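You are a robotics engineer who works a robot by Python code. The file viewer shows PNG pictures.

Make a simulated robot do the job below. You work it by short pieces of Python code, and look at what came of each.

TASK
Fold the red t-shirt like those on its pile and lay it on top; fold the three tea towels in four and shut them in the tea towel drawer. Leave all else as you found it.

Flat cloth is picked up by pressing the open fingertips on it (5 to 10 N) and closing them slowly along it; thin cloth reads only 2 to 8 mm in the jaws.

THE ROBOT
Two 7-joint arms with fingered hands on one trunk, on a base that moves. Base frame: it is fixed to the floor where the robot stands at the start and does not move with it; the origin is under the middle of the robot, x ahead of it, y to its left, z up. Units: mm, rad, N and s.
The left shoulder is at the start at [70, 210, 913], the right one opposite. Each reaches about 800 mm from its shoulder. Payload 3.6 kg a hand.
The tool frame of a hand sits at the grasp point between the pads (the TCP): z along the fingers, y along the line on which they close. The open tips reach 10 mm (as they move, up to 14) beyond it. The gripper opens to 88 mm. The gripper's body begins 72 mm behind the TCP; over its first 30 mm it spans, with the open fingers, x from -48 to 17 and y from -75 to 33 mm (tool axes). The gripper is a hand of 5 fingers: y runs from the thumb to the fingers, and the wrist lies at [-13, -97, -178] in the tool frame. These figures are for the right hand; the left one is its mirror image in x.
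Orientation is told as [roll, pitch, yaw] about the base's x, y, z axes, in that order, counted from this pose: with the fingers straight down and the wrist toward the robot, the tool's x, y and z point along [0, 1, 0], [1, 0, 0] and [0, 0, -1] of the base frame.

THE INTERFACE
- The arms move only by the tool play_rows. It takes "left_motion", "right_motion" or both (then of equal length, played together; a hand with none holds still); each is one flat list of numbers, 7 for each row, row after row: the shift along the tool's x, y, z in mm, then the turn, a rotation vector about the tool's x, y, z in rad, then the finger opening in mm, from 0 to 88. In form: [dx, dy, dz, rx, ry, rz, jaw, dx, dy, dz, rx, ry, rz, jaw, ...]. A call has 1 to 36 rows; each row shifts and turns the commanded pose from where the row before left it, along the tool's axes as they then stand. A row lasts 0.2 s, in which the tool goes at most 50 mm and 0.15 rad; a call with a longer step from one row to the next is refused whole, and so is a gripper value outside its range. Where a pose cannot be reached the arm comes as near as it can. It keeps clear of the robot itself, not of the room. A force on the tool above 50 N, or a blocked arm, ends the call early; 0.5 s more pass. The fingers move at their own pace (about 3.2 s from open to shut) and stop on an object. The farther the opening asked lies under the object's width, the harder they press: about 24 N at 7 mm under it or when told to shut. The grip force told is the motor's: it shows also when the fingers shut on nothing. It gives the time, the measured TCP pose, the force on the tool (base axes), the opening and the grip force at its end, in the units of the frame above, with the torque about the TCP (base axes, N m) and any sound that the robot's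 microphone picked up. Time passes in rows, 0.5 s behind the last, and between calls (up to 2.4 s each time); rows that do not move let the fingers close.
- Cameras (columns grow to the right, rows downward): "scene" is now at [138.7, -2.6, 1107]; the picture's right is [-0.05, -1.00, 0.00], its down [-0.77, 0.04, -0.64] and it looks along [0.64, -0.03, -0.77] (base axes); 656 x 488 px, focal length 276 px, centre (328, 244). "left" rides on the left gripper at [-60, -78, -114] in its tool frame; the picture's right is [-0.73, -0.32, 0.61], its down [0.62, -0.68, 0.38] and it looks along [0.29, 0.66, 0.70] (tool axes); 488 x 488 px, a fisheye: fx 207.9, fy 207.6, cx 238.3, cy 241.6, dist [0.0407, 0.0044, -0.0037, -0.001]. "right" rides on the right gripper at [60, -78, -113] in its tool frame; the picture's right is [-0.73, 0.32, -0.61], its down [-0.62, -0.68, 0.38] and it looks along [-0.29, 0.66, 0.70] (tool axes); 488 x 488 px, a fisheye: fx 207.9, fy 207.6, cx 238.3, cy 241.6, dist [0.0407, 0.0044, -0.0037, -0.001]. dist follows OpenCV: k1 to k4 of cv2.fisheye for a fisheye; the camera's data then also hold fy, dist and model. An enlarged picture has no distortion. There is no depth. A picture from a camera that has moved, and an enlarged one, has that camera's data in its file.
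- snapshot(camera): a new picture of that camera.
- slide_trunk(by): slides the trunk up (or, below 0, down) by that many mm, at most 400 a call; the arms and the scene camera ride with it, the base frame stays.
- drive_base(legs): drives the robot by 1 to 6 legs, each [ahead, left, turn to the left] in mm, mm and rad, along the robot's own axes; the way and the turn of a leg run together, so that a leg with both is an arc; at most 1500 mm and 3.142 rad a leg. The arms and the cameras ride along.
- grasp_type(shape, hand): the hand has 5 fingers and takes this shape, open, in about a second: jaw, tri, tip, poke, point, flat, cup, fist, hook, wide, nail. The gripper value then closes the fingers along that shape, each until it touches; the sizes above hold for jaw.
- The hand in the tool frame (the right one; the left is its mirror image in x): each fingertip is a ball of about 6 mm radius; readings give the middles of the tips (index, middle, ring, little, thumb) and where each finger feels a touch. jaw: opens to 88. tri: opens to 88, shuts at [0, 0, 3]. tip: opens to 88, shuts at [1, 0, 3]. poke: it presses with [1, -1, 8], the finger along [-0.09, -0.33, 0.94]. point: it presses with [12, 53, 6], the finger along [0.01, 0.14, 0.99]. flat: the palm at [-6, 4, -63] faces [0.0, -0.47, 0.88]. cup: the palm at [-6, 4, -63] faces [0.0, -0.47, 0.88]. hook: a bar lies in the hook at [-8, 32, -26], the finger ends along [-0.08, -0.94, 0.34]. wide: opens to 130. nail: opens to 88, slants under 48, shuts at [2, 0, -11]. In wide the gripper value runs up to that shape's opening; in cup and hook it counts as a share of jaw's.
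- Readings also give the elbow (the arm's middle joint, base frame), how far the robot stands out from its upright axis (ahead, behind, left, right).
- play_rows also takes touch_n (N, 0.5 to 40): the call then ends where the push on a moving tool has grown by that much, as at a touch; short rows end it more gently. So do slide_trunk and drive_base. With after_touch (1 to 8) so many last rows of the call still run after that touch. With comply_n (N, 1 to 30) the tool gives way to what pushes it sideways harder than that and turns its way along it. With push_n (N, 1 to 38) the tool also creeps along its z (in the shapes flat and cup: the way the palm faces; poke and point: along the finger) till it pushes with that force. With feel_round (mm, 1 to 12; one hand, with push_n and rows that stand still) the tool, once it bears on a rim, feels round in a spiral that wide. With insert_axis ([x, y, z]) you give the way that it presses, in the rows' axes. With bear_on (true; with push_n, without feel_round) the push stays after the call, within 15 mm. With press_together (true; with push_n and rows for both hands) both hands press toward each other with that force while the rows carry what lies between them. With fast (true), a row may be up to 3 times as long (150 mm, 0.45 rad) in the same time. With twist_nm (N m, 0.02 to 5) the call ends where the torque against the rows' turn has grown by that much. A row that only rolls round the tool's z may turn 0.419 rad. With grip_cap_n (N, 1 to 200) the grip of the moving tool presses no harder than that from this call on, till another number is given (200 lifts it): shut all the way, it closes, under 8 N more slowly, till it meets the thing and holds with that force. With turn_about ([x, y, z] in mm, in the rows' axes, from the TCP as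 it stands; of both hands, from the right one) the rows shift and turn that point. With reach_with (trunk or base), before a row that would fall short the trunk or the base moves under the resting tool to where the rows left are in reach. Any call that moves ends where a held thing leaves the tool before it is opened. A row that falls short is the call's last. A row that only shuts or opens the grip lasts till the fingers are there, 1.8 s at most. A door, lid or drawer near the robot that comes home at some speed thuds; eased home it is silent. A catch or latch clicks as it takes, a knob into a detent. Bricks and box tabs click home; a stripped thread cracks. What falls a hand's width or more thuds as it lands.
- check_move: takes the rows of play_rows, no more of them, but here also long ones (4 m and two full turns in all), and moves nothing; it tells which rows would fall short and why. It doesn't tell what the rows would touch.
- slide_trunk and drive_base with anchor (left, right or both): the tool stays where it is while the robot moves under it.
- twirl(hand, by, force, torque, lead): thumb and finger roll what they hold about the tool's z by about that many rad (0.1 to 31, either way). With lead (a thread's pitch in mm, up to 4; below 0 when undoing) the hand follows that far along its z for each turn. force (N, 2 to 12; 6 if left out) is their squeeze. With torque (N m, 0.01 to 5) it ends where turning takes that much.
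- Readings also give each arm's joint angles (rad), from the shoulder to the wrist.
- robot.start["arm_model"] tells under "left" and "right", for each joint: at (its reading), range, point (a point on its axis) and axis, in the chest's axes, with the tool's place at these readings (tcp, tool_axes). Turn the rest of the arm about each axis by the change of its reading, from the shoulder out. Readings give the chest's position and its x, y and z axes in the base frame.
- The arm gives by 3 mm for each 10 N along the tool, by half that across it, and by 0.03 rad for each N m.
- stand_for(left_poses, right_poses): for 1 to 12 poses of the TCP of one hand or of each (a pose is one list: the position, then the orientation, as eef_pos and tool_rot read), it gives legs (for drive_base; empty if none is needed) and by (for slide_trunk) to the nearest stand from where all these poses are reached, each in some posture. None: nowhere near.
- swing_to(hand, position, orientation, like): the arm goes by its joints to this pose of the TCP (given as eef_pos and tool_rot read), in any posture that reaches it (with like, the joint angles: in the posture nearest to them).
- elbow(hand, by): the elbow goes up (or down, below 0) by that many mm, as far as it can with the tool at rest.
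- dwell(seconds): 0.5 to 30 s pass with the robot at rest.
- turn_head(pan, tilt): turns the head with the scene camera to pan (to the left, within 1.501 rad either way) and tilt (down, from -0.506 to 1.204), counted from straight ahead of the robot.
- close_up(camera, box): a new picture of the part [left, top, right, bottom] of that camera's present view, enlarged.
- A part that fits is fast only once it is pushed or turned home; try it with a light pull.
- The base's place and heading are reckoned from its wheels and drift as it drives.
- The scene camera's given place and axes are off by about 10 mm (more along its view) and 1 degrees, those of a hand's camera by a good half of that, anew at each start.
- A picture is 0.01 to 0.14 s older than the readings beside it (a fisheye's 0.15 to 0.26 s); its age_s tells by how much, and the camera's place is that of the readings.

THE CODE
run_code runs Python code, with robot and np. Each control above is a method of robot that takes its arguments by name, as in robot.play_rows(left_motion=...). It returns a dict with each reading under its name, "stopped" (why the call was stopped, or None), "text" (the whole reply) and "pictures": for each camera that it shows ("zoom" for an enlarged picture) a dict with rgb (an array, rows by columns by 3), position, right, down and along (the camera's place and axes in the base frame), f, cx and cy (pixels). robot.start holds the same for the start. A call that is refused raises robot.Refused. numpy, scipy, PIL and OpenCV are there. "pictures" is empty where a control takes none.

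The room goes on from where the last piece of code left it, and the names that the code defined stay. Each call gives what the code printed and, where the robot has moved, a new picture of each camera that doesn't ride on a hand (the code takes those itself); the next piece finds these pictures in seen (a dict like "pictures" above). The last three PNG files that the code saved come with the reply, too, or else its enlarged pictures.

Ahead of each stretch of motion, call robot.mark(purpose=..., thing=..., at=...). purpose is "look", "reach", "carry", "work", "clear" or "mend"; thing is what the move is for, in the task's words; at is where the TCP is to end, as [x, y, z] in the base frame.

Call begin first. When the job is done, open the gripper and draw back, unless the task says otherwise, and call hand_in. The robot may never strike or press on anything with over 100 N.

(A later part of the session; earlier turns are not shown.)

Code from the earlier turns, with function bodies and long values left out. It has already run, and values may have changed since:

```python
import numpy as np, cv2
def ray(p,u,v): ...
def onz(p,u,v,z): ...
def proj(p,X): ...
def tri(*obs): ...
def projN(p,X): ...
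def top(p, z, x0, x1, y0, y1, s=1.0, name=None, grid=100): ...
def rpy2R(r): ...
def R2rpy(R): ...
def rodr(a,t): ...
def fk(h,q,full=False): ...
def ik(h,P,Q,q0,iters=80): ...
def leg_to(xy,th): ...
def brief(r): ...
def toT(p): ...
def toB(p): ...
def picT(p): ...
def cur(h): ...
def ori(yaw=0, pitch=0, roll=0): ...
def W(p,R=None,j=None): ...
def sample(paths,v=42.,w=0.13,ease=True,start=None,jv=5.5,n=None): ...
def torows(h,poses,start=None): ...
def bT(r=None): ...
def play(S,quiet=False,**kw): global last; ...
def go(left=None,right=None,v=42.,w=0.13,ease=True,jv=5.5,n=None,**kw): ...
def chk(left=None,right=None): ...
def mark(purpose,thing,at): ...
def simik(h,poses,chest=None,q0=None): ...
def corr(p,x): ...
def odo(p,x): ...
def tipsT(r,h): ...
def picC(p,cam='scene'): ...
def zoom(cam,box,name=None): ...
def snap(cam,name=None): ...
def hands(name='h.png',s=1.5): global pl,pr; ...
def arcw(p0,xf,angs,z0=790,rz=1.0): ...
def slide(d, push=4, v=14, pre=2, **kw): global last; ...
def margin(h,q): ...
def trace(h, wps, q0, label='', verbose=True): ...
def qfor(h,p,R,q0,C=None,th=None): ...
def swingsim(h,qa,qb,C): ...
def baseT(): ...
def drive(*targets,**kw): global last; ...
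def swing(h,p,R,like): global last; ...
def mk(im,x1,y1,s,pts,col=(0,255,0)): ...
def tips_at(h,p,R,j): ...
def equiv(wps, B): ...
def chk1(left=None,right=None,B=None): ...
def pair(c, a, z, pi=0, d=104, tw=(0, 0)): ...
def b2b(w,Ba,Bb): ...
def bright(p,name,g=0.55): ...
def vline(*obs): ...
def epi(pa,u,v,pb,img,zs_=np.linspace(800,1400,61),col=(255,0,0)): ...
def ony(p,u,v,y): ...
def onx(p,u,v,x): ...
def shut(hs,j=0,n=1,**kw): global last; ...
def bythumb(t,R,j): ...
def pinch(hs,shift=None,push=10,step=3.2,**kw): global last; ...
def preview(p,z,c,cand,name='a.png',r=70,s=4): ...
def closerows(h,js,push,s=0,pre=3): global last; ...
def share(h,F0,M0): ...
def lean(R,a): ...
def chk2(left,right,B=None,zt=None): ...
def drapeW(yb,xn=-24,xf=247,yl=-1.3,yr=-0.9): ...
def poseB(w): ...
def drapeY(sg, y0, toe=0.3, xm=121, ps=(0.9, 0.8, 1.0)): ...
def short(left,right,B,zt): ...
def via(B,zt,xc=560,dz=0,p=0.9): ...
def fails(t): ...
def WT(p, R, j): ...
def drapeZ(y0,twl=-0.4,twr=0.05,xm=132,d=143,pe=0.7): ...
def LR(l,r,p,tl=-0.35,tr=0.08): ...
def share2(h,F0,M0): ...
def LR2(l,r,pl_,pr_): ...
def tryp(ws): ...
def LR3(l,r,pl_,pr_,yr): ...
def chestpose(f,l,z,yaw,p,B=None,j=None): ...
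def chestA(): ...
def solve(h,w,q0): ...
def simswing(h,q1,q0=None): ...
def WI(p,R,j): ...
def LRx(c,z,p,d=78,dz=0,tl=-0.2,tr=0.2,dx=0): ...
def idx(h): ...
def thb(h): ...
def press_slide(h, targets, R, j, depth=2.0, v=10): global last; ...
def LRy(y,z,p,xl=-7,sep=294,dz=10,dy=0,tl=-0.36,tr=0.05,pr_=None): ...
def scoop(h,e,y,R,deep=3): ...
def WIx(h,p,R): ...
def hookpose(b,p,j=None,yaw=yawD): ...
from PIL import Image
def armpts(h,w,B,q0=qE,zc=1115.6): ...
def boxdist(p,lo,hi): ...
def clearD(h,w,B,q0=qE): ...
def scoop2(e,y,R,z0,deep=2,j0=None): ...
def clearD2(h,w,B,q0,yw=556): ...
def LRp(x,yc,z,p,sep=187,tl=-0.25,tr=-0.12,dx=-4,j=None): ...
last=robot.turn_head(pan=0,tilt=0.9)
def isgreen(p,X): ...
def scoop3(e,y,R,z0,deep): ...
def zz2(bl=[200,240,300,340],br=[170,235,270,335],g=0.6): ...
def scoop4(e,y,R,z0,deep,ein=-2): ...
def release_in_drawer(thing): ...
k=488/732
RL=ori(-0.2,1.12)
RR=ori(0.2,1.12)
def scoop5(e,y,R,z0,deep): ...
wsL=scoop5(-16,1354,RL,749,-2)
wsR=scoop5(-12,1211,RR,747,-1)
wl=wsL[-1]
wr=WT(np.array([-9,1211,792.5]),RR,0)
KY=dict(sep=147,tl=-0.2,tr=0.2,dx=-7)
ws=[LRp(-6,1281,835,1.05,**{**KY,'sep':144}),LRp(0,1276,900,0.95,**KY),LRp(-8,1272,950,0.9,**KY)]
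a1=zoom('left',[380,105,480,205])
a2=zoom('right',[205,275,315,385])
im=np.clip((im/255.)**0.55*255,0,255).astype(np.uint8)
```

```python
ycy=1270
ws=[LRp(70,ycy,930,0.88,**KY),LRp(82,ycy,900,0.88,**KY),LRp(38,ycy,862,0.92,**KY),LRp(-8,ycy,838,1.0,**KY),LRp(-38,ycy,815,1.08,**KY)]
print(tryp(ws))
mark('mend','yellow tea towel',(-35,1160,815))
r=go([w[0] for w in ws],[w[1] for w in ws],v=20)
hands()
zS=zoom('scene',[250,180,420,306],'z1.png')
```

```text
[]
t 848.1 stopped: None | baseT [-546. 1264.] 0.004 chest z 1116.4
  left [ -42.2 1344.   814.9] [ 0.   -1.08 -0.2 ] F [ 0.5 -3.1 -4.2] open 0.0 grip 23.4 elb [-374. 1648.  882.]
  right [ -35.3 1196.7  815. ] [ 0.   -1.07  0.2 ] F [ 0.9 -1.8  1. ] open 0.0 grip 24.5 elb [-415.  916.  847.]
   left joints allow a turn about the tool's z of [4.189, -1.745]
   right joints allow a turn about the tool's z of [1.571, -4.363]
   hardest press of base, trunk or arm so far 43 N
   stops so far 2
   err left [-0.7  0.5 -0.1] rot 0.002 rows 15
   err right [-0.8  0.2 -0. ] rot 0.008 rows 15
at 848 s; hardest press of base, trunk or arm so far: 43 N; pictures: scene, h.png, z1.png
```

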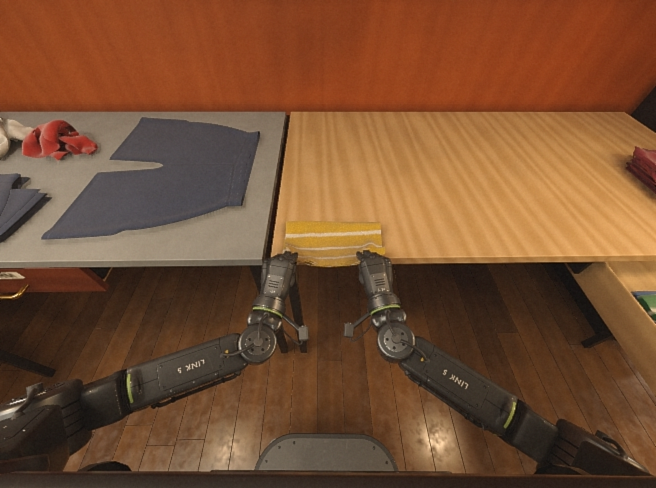

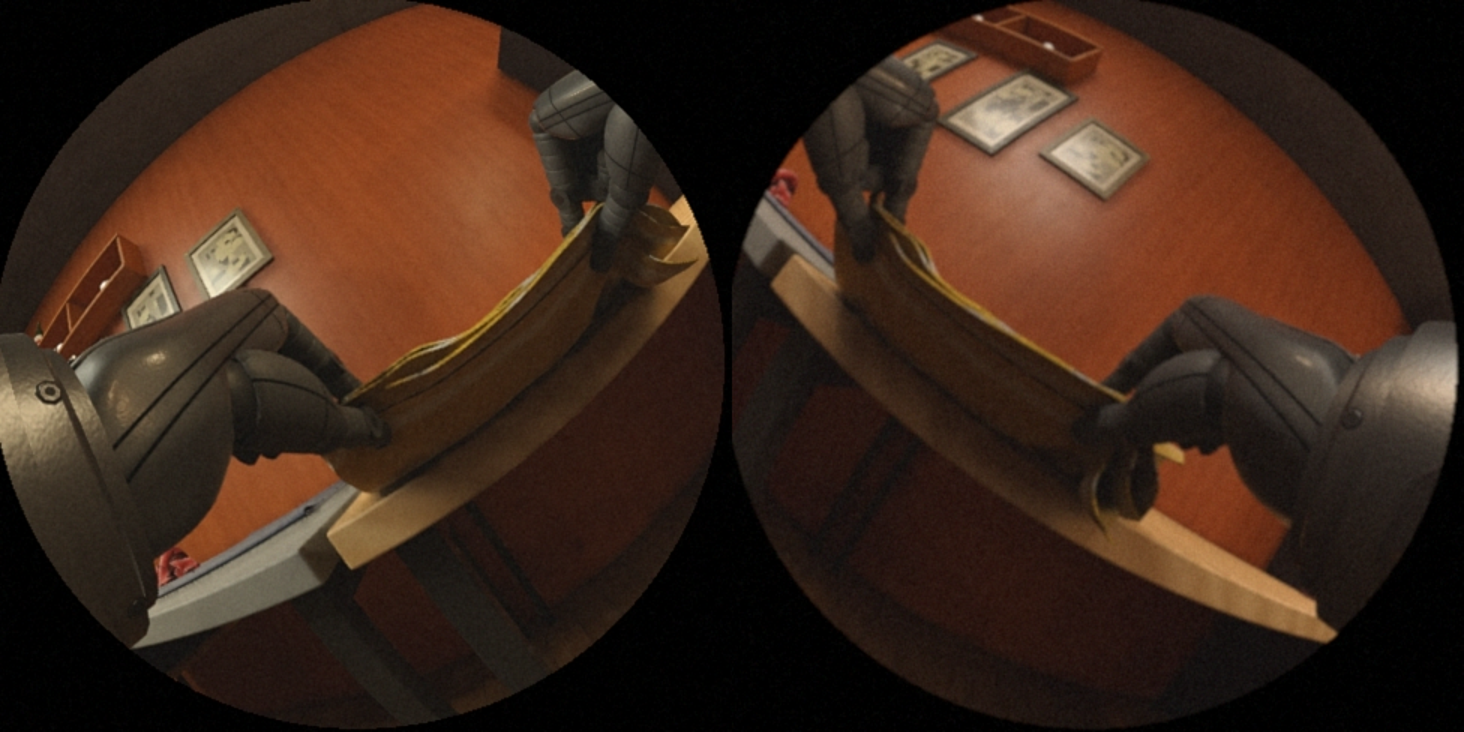

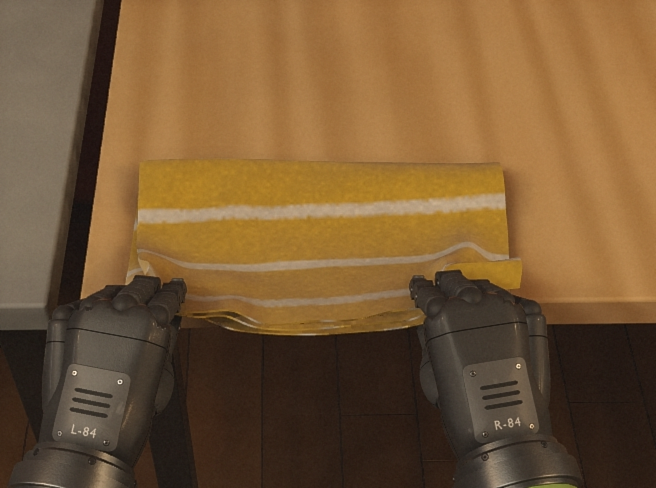

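```python
a1=zoom('left',[380,105,480,205]); a2=zoom('right',[215,270,315,370])
im=np.hstack([a1['rgb'],a2['rgb']]); im=np.clip((im/255.)**0.5*255,0,255).astype(np.uint8)
Image.fromarray(im).resize((1464,732),Image.BICUBIC).save('hz.png')
zS2=zoom('scene',[345,230,399,270],'z2.png')
zS3=zoom('scene',[265,230,319,270],'z3.png')
print(last['right_fingertips'],last['left_fingertips'])
```

```text
[[0.8, 6.6, 3.5], [-7.2, -2.4, -48.9], [-20.9, -3.9, -55.3], [-30.9, -5.1, -59.0], [-0.6, -5.8, 4.2]] [[-0.8, 8.2, 5.5], [6.8, -2.2, -48.4], [20.6, -3.8, -54.6], [31.2, -4.9, -59.4], [2.4, -4.1, 3.0]]
at 848 s; hardest press of base, trunk or arm so far: 43 N; pictures: hz.png, z2.png, z3.png
```

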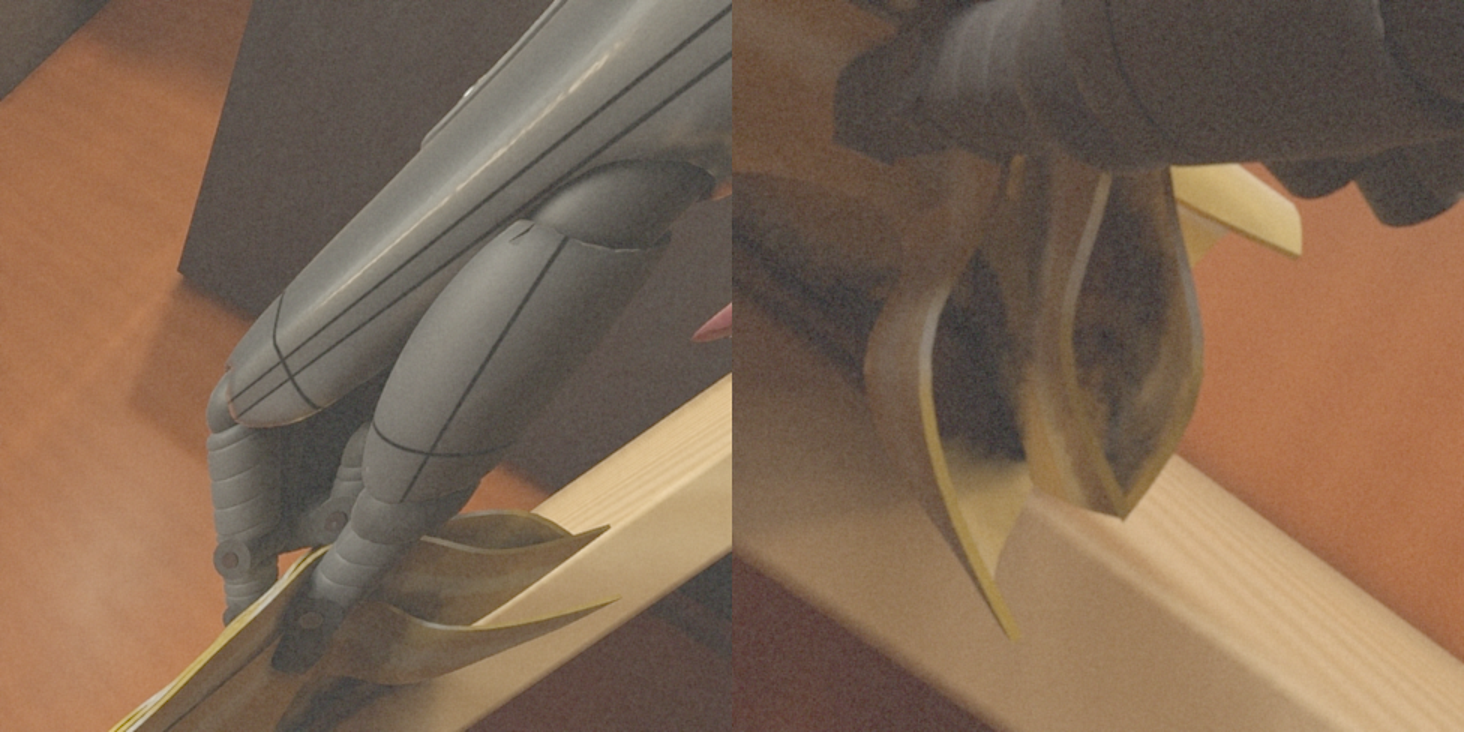

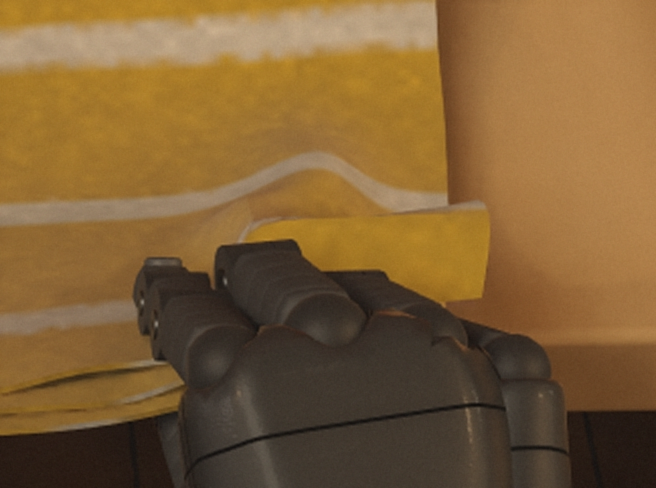

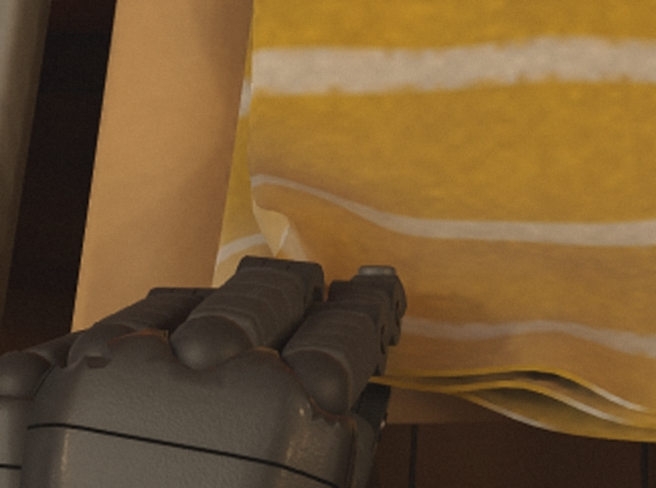

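```python
tr_=thb('right'); RR=cur('right')[1]; print(tr_)
mark('mend','yellow tea towel',(-33,1165,808))
r=go(None,[WT(tr_,RR,26)],v=10,n=5,quiet=True)
r=go(None,[WT(np.array([-35,1164,801.]),ori(0.15,1.12),26)],v=8)
hands()
a1=zoom('left',[380,105,480,205]); a2=zoom('right',[200,255,300,355])
im=np.hstack([a1['rgb'],a2['rgb']]); im=np.clip((im/255.)**0.5*255,0,255).astype(np.uint8)
Image.fromarray(im).resize((1464,732),Image.BICUBIC).save('hz.png')
zS=zoom('scene',[250,180,420,306],'z1.png')
```

```text
[ -34.27390239 1196.34766439  807.89844584]
t 851.4 stopped: None | baseT [-546. 1264.] 0.004 chest z 1116.4
  left [ -42.1 1344.   815. ] [ 0.   -1.08 -0.2 ] F [ 0.6 -2.7 -4. ] open 0.0 grip 23.6 elb [-374. 1648.  882.]
  right [ -28.4 1164.7  819.3] [ 0.   -1.12  0.14] F [ 0.3 -1.8  1. ] open 24.1 grip 0.0 elb [-420.  906.  852.]
   right joints allow a turn about the tool's z of [1.745, -4.189]
   hardest press of base, trunk or arm so far 43 N
   stops so far 2
   err right [ 0.2 -0.3  0.3] rot 0.005 rows 6
at 851 s; hardest press of base, trunk or arm so far: 43 N; pictures: scene, h.png, hz.png, z1.png
```

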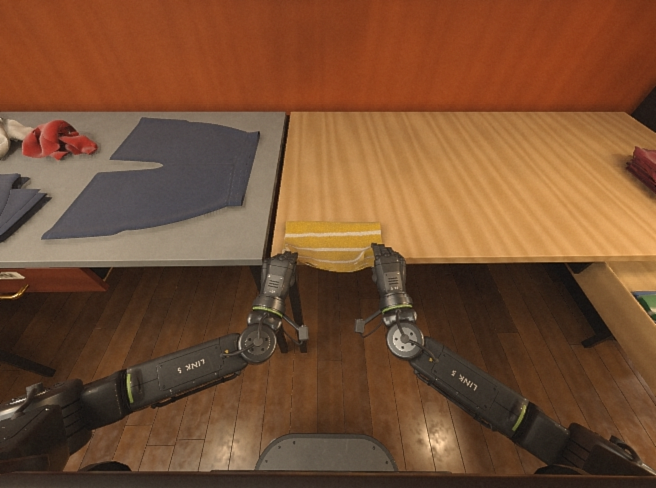

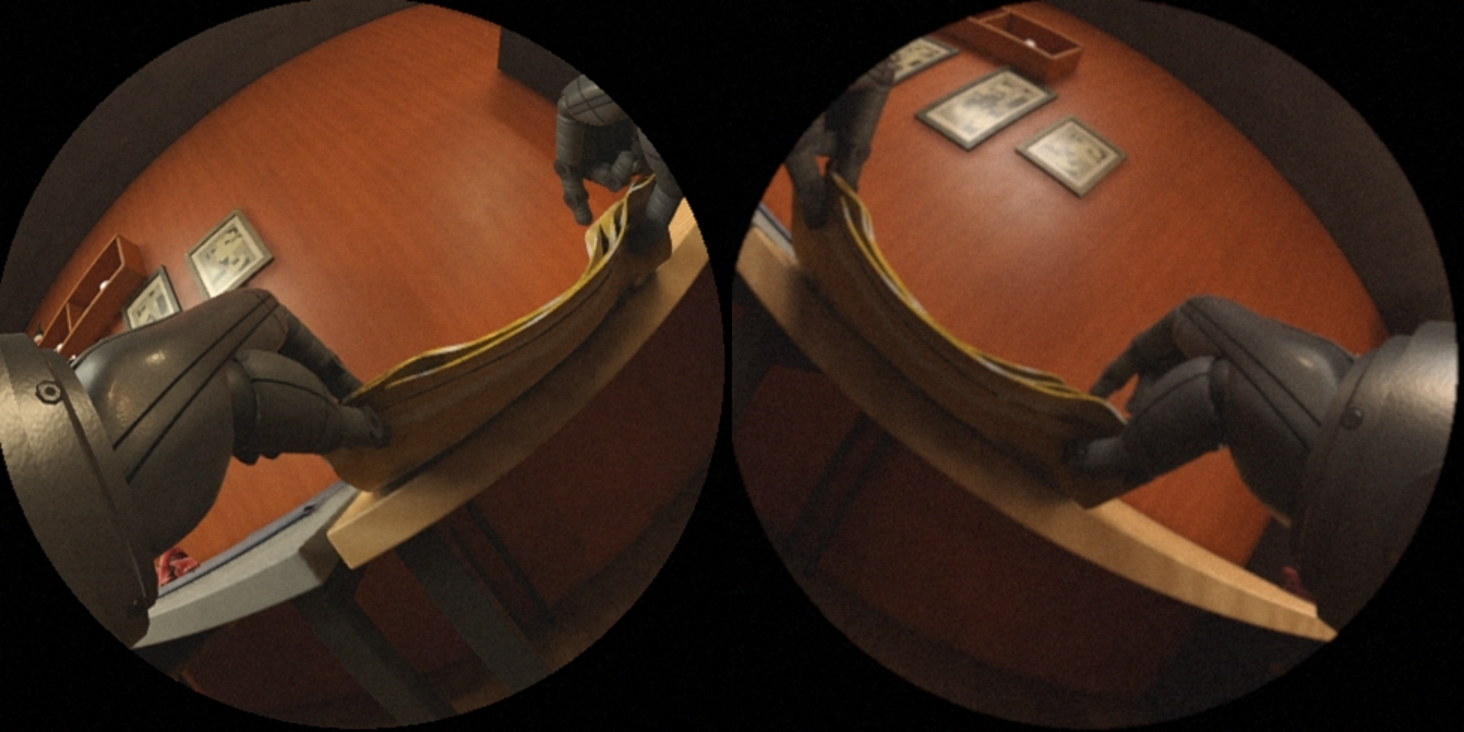

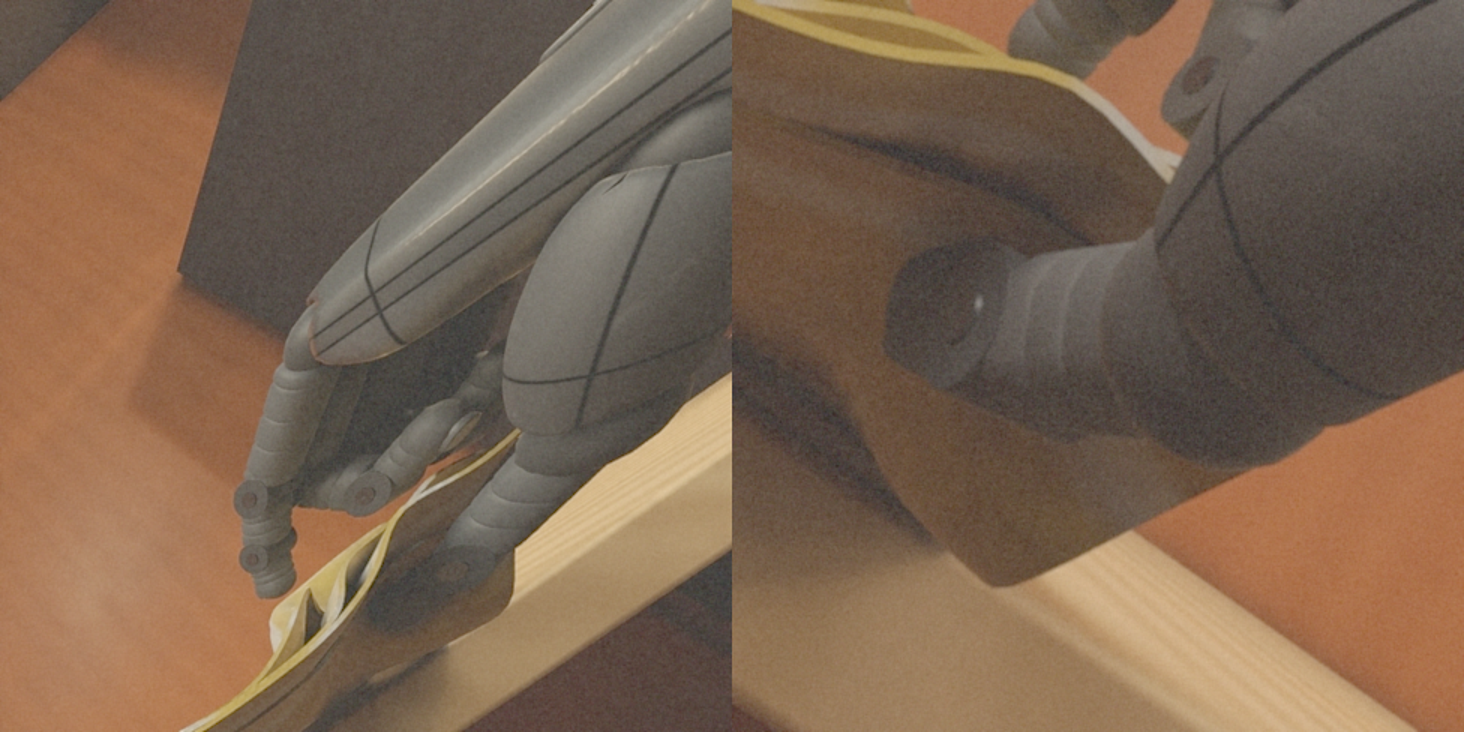

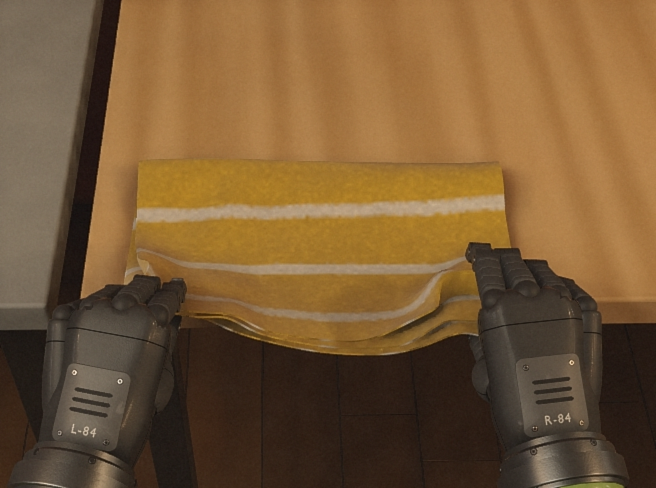

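```python
zS2=zoom('scene',[345,232,393,268],'z2.png')
a1=zoom('left',[380,115,440,185]); a2=zoom('right',[160,225,240,305])
im=np.hstack([a1['rgb'],a2['rgb']]); im=np.clip((im/255.)**0.7*255,0,255).astype(np.uint8)
Image.fromarray(im).resize((1464,732),Image.BICUBIC).save('hz.png')
print(thb('right'),idx('right'),proj(zS2,idx('right')),proj(zS2,thb('right')))
```

```text
[ -34.22813099 1164.3425914   800.11619818] [ -18.01626747 1165.8846016   834.34904331] [387.9357715  184.50053351] [378.72790939 382.20719312]
at 851 s; hardest press of base, trunk or arm so far: 43 N; pictures: z2.png, hz.png
```

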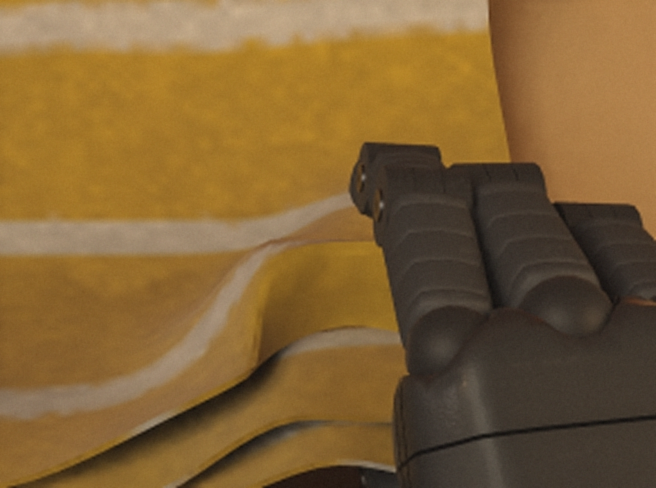

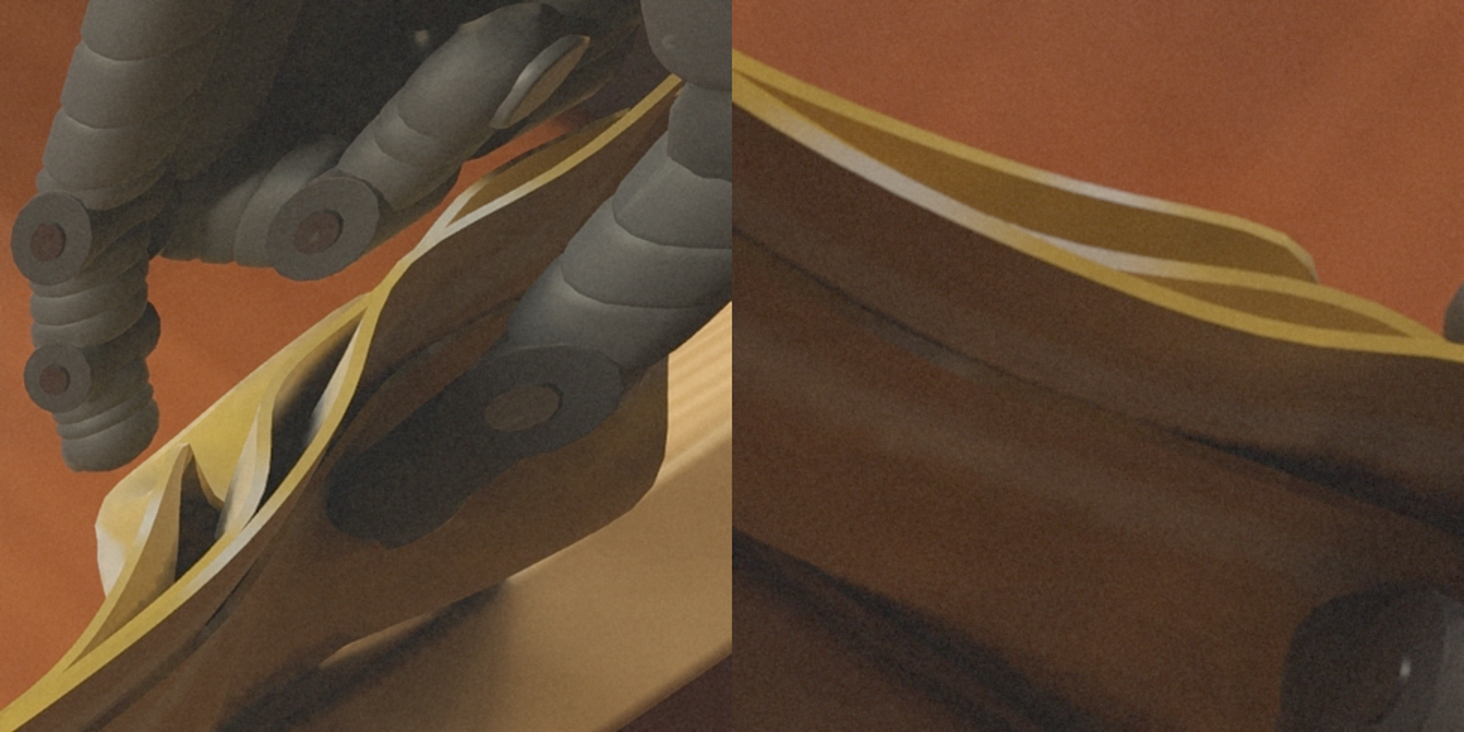

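```python
print('crest',tri((zS2,275,243),(a1,108*k,492*k)))
print('edge kink',tri((zS2,255,372),(a1,185*k,447*k)))
print('edge foot',tri((zS2,300,335),(a1,222*k,510*k)))
print('layer3 edge',tri((zS2,310,422),(a1,270*k,400*k)))
print('layer2 edge',tri((zS2,340,464),(a1,372*k,305*k)))
for X in [(-20,1165,822),(-25,1165,812),(-35,1165,812)]: print(X,np.round(proj(zS2,np.array(X,float))),np.round(np.array(proj(a1,np.array(X,float)))/k))
```

```text
crest (array([ -25.4, 1183.5,  826. ]), [1.3, 1.3])
edge kink (array([ -47.3, 1189.3,  821.4]), [0.7, 0.7])
edge foot (array([ -32.9, 1179.6,  812.3]), [0.6, 0.6])
layer3 edge (array([ -53.3, 1181.7,  818.4]), [2.7, 2.7])
layer2 edge (array([ -62.8, 1177.1,  819.4]), [2.0, 2.0])
(-20, 1165, 822) [384. 239.] [195. 460.]
(-25, 1165, 812) [379. 298.] [273. 479.]
(-35, 1165, 812) [385. 345.] [332. 432.]
at 851 s; hardest press of base, trunk or arm so far: 43 N; pictures: none, as the robot has not moved
```

```python
RR=ori(0.15,1.12)
wr=WT(np.array([-27,1164,801.]),RR,0)
r=go(None,[wr],v=10,n=6,quiet=True)
r=go(None,[wr],n=2,quiet=True)
print(last['right_opening'],last['right_finger_force'],cur('right')[0],cur('left')[0])
zS2=zoom('scene',[345,232,393,268],'z2.png')
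a1=zoom('left',[380,115,440,185]); a2=zoom('right',[170,225,270,325])
im=np.hstack([a1['rgb'],a2['rgb']]); im=np.clip((im/255.)**0.6*255,0,255).astype(np.uint8)
Image.fromarray(im).resize((1464,732),Image.BICUBIC).save('hz.png')
```

```text
5.9 24.1 [ -26.22148421 1164.38955413  807.4       ] [ -42.04368234 1343.88748739  815.        ]
at 854 s; hardest press of base, trunk or arm so far: 43 N; pictures: scene, z2.png, hz.png
```

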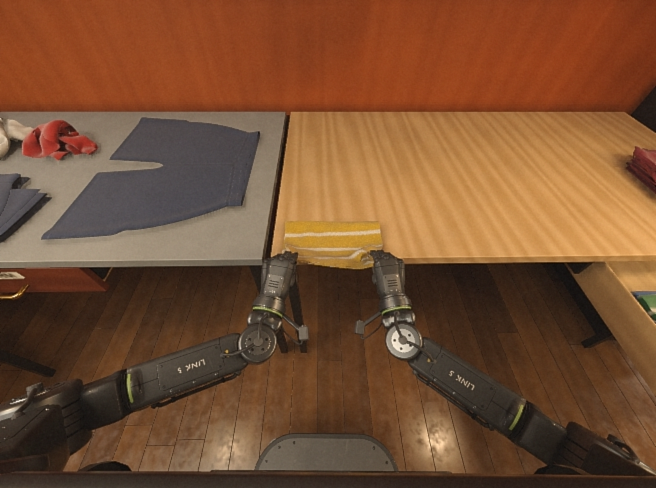

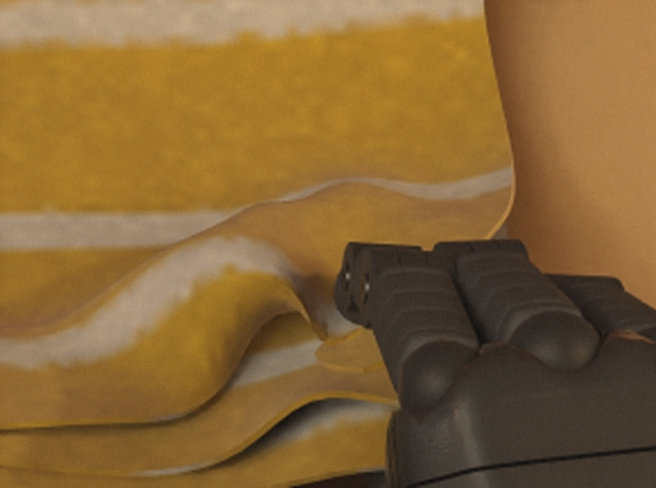

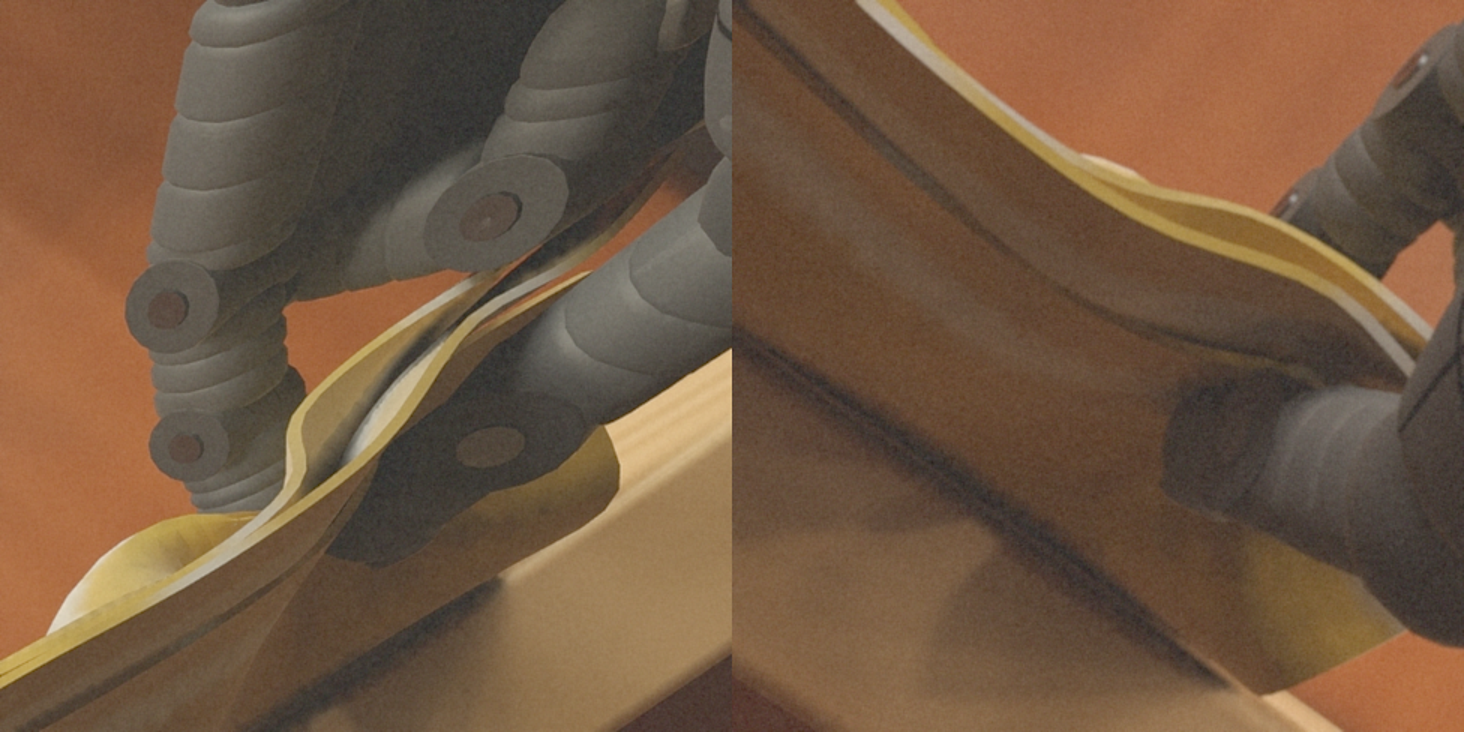

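```python
def LRq(x,yc,z,p,sep=182,dx=-4,dz=0,tl=-0.2,tr=0.15):
    return (W((x+dx/2,yc+sep/2,z+dz/2),ori(tl,p)),W((x-dx/2,yc-sep/2,z-dz/2),ori(tr,p)))
ws=[LRq(-18,1254,850,1.02,sep=180,dx=-13,dz=8),LRq(-4,1252,905,0.95,dx=-7,dz=10),LRq(-8,1250,950,0.9,dx=-4,dz=10)]
print(tryp(ws))
mark('carry','yellow tea towel',(-80,240,945))
r=go([w[0] for w in ws],[w[1] for w in ws],v=22)
hands()
zS=zoom('scene',[250,140,430,275],'z1.png')
```

```text
[]
t 856.2 stopped: None | baseT [-546. 1264.] 0.004 chest z 1116.7
  left [  -9.7 1340.8  955. ] [ 0.  -0.9 -0.2] F [ 0.5 -4.7 -4.3] open 0.0 grip 24.4 elb [-310. 1661.  936.]
  right [  -6.6 1159.2  944.9] [-0.01 -0.9   0.15] F [0.9 1.6 0.6] open 5.2 grip 23.5 elb [-350.  877.  897.]
   left joints allow a turn about the tool's z of [1.745, -1.047]
   right joints allow a turn about the tool's z of [1.047, -1.745]
   hardest press of base, trunk or arm so far 43 N
   stops so far 2
   err left [ 0.3 -0.2  0. ] rot 0.003 rows 8
   err right [-0.6  0.2 -0.1] rot 0.007 rows 8
at 857 s; hardest press of base, trunk or arm so far: 43 N; pictures: scene, h.png, z1.png
```

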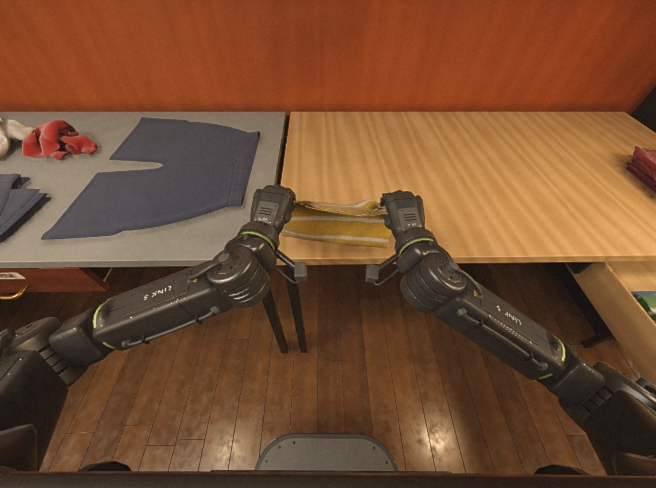

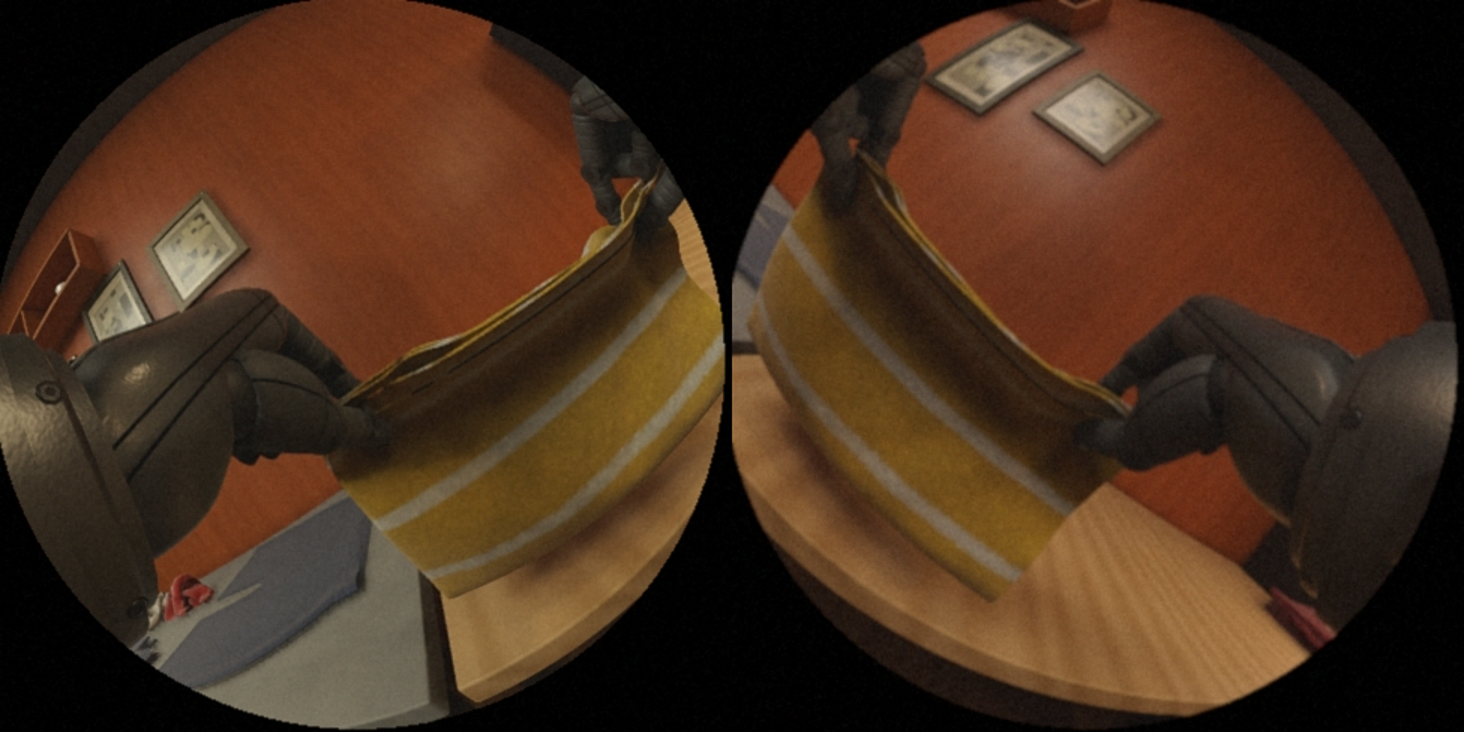

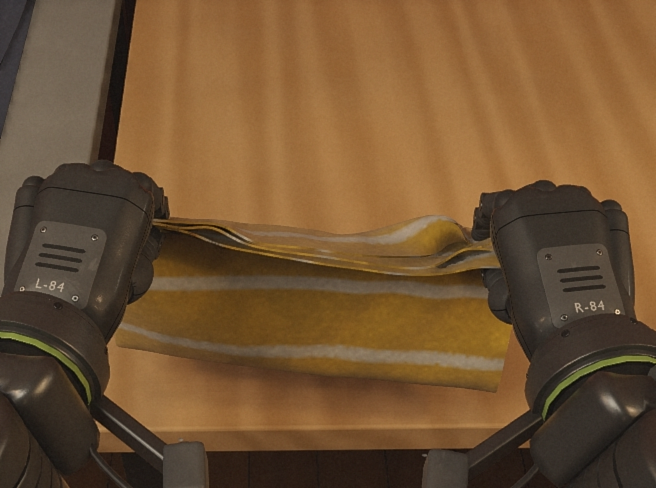

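```python
r=drive((-610,760,0.015),(-624,312,0.018))
print(last['stopped'],baseT())
s=snap('scene','s.png')
top(s,748,-420,100,0,700,s=1.2,name='t.png',grid=50)
zS=zoom('scene',[240,190,440,340],'z1.png')
```

```text
t 862.1 stopped: None | baseT [-623.  328.] 0.036 chest z 1116.7
  left [-89.8 425.1 954.8] [-0.   -0.9  -0.16] F [ 0.7 -4.6 -3.1] open 0.0 grip 24.1 elb [-402.  733.  935.]
  right [-79.8 243.6 945.2] [-0.   -0.9   0.18] F [0.4 1.2 1. ] open 4.9 grip 24.3 elb [-413.  -51.  897.]
   hardest press of base, trunk or arm so far 43 N
   stops so far 2
None [-622.80133521  328.1366131     0.036     ]
at 862 s; hardest press of base, trunk or arm so far: 43 N; pictures: scene, s.png, t.png, z1.png
```

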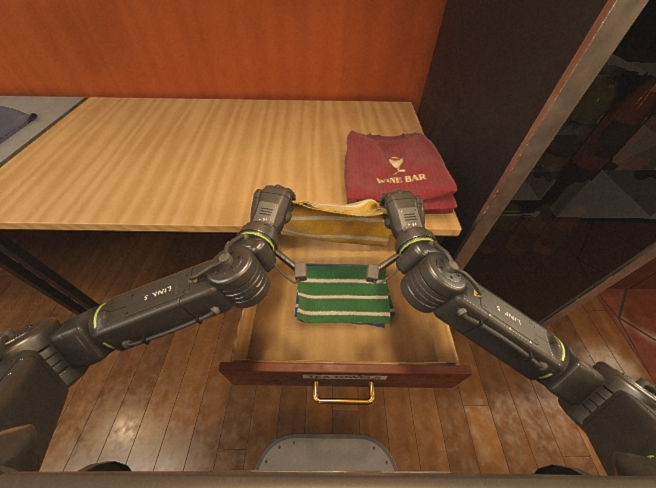

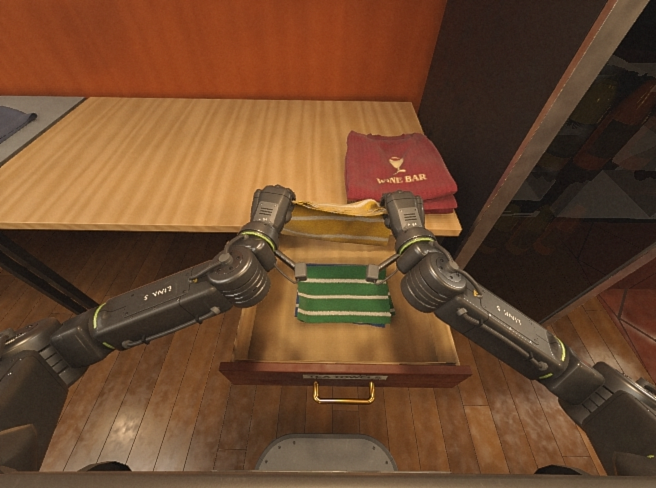

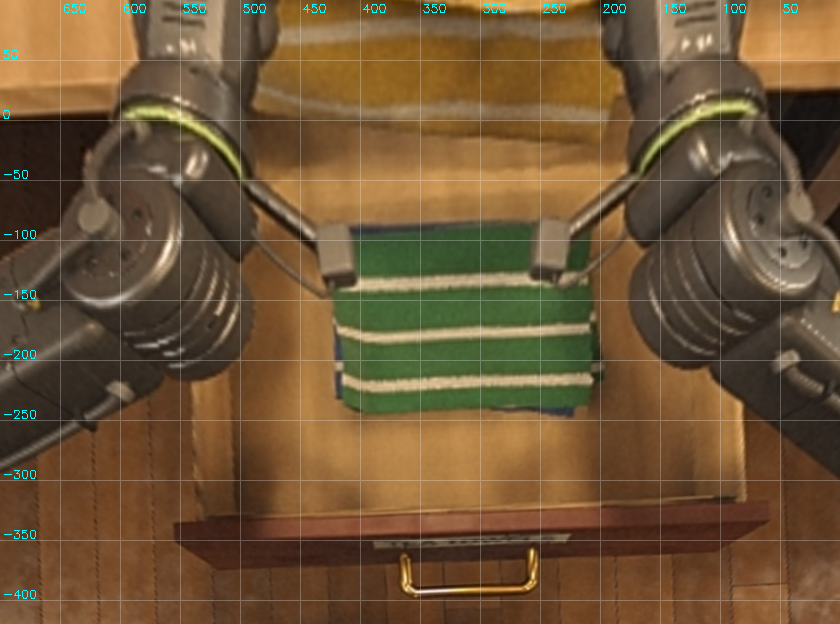

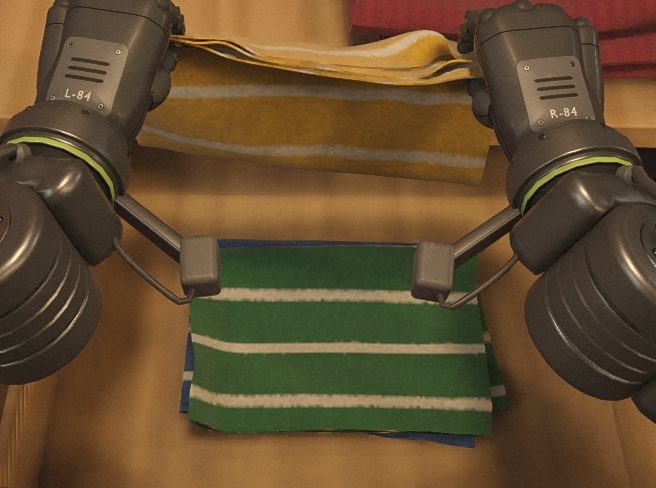

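```python
pl_=snap('left'); pr_=snap('right')
print('stack',np.round(onz(zS,320,243,675)),np.round(onz(zS,189,340,668)),np.round(onz(zS,486,348,664)),np.round(onz(zS,320,431,660)))
hands()
print('R end',tri((zS,480,184),(pr_,992/1.5-488,602/1.5)))
print('L end',tri((zS,138,146),(pl_,450/1.5,597/1.5)))
```

```text
stack [-37. 326. 675.] [-135.  431.  668.] [-127.  187.  664.] [-204.  322.  660.]
R end (array([-85.4, 218.2, 827.2]), [1.8, 1.8])
L end (array([-70.3, 461.3, 835.1]), [0.9, 0.9])
at 862 s; hardest press of base, trunk or arm so far: 43 N; pictures: h.png
```

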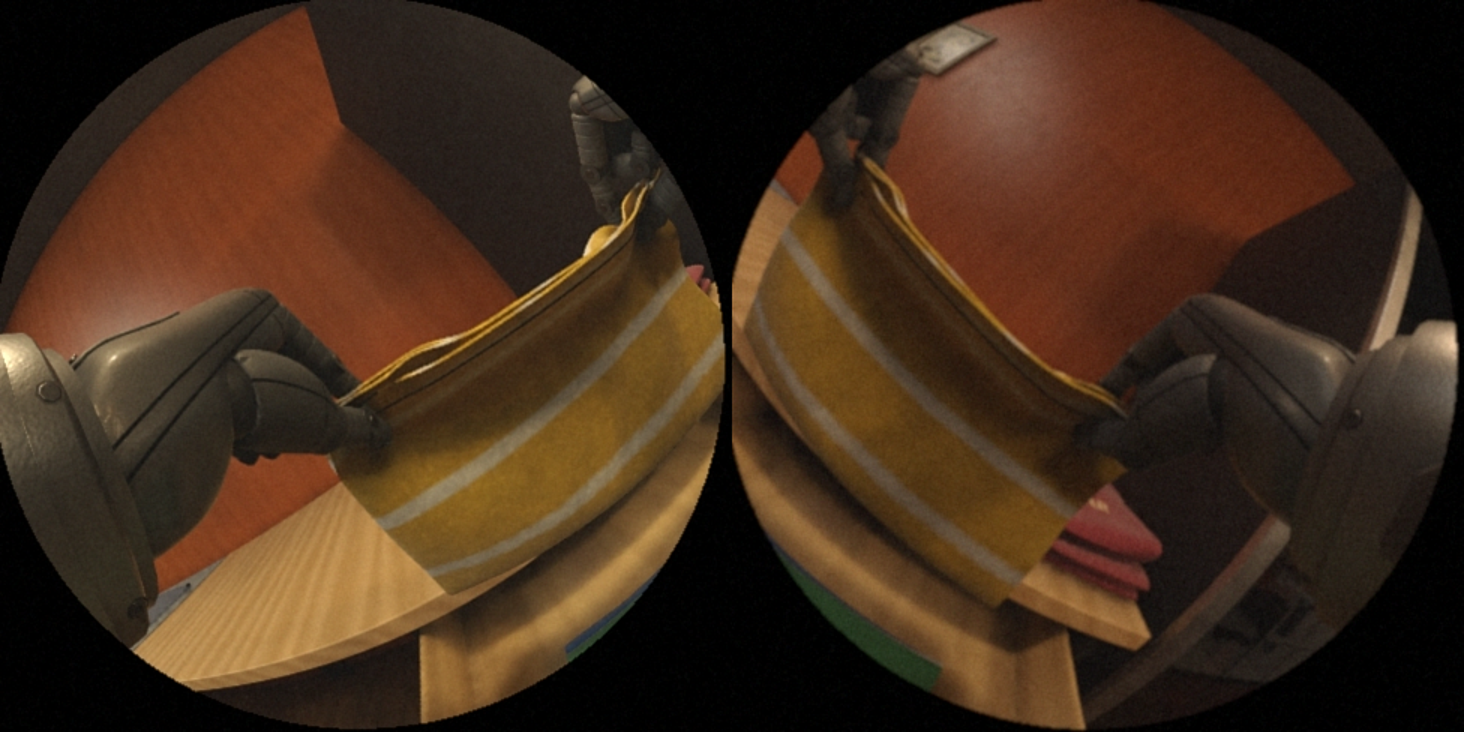

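```python
yc=311
KY=dict(sep=179,dx=-8,dz=2,tl=-0.17,tr=0.18)
lay=[LRq(-70,yc+5,878,0.8,**KY),LRq(-58,yc,815,0.65,**KY),LRq(-66,yc,793,0.6,**KY),LRq(-103,yc,758,0.5,**KY),LRq(-136,yc,725,0.44,**KY),LRq(-152,yc,706,0.42,**KY)]
print(tryp(lay))
mark('carry','yellow tea towel',(-148,yc-90,705))
r=go([w[0] for w in lay],[w[1] for w in lay],v=22)
hands()
zS=zoom('scene',[240,220,440,370],'z1.png')
```

```text
[]
t 865.8 stopped: None | baseT [-623.  328.] 0.036 chest z 1117.1
  left [-155.8  398.9  707.3] [ 0.   -0.42 -0.17] F [ 0.4 -2.3 -1.2] open 0.0 grip 24.4 elb [-442.  696.  879.]
  right [-147.6  220.6  704.9] [ 0.   -0.42  0.18] F [0.4 0.7 0.4] open 4.5 grip 23.8 elb [-471.  -57.  876.]
   left joints allow a turn about the tool's z of [1.745, -1.047]
   right joints allow a turn about the tool's z of [1.222, -1.571]
   hardest press of base, trunk or arm so far 43 N
   stops so far 2
   err left [ 0.2 -1.6  0.3] rot 0.006 rows 15
   err right [ 0.4 -0.9 -0.1] rot 0.003 rows 15
at 866 s; hardest press of base, trunk or arm so far: 43 N; pictures: scene, h.png, z1.png
```

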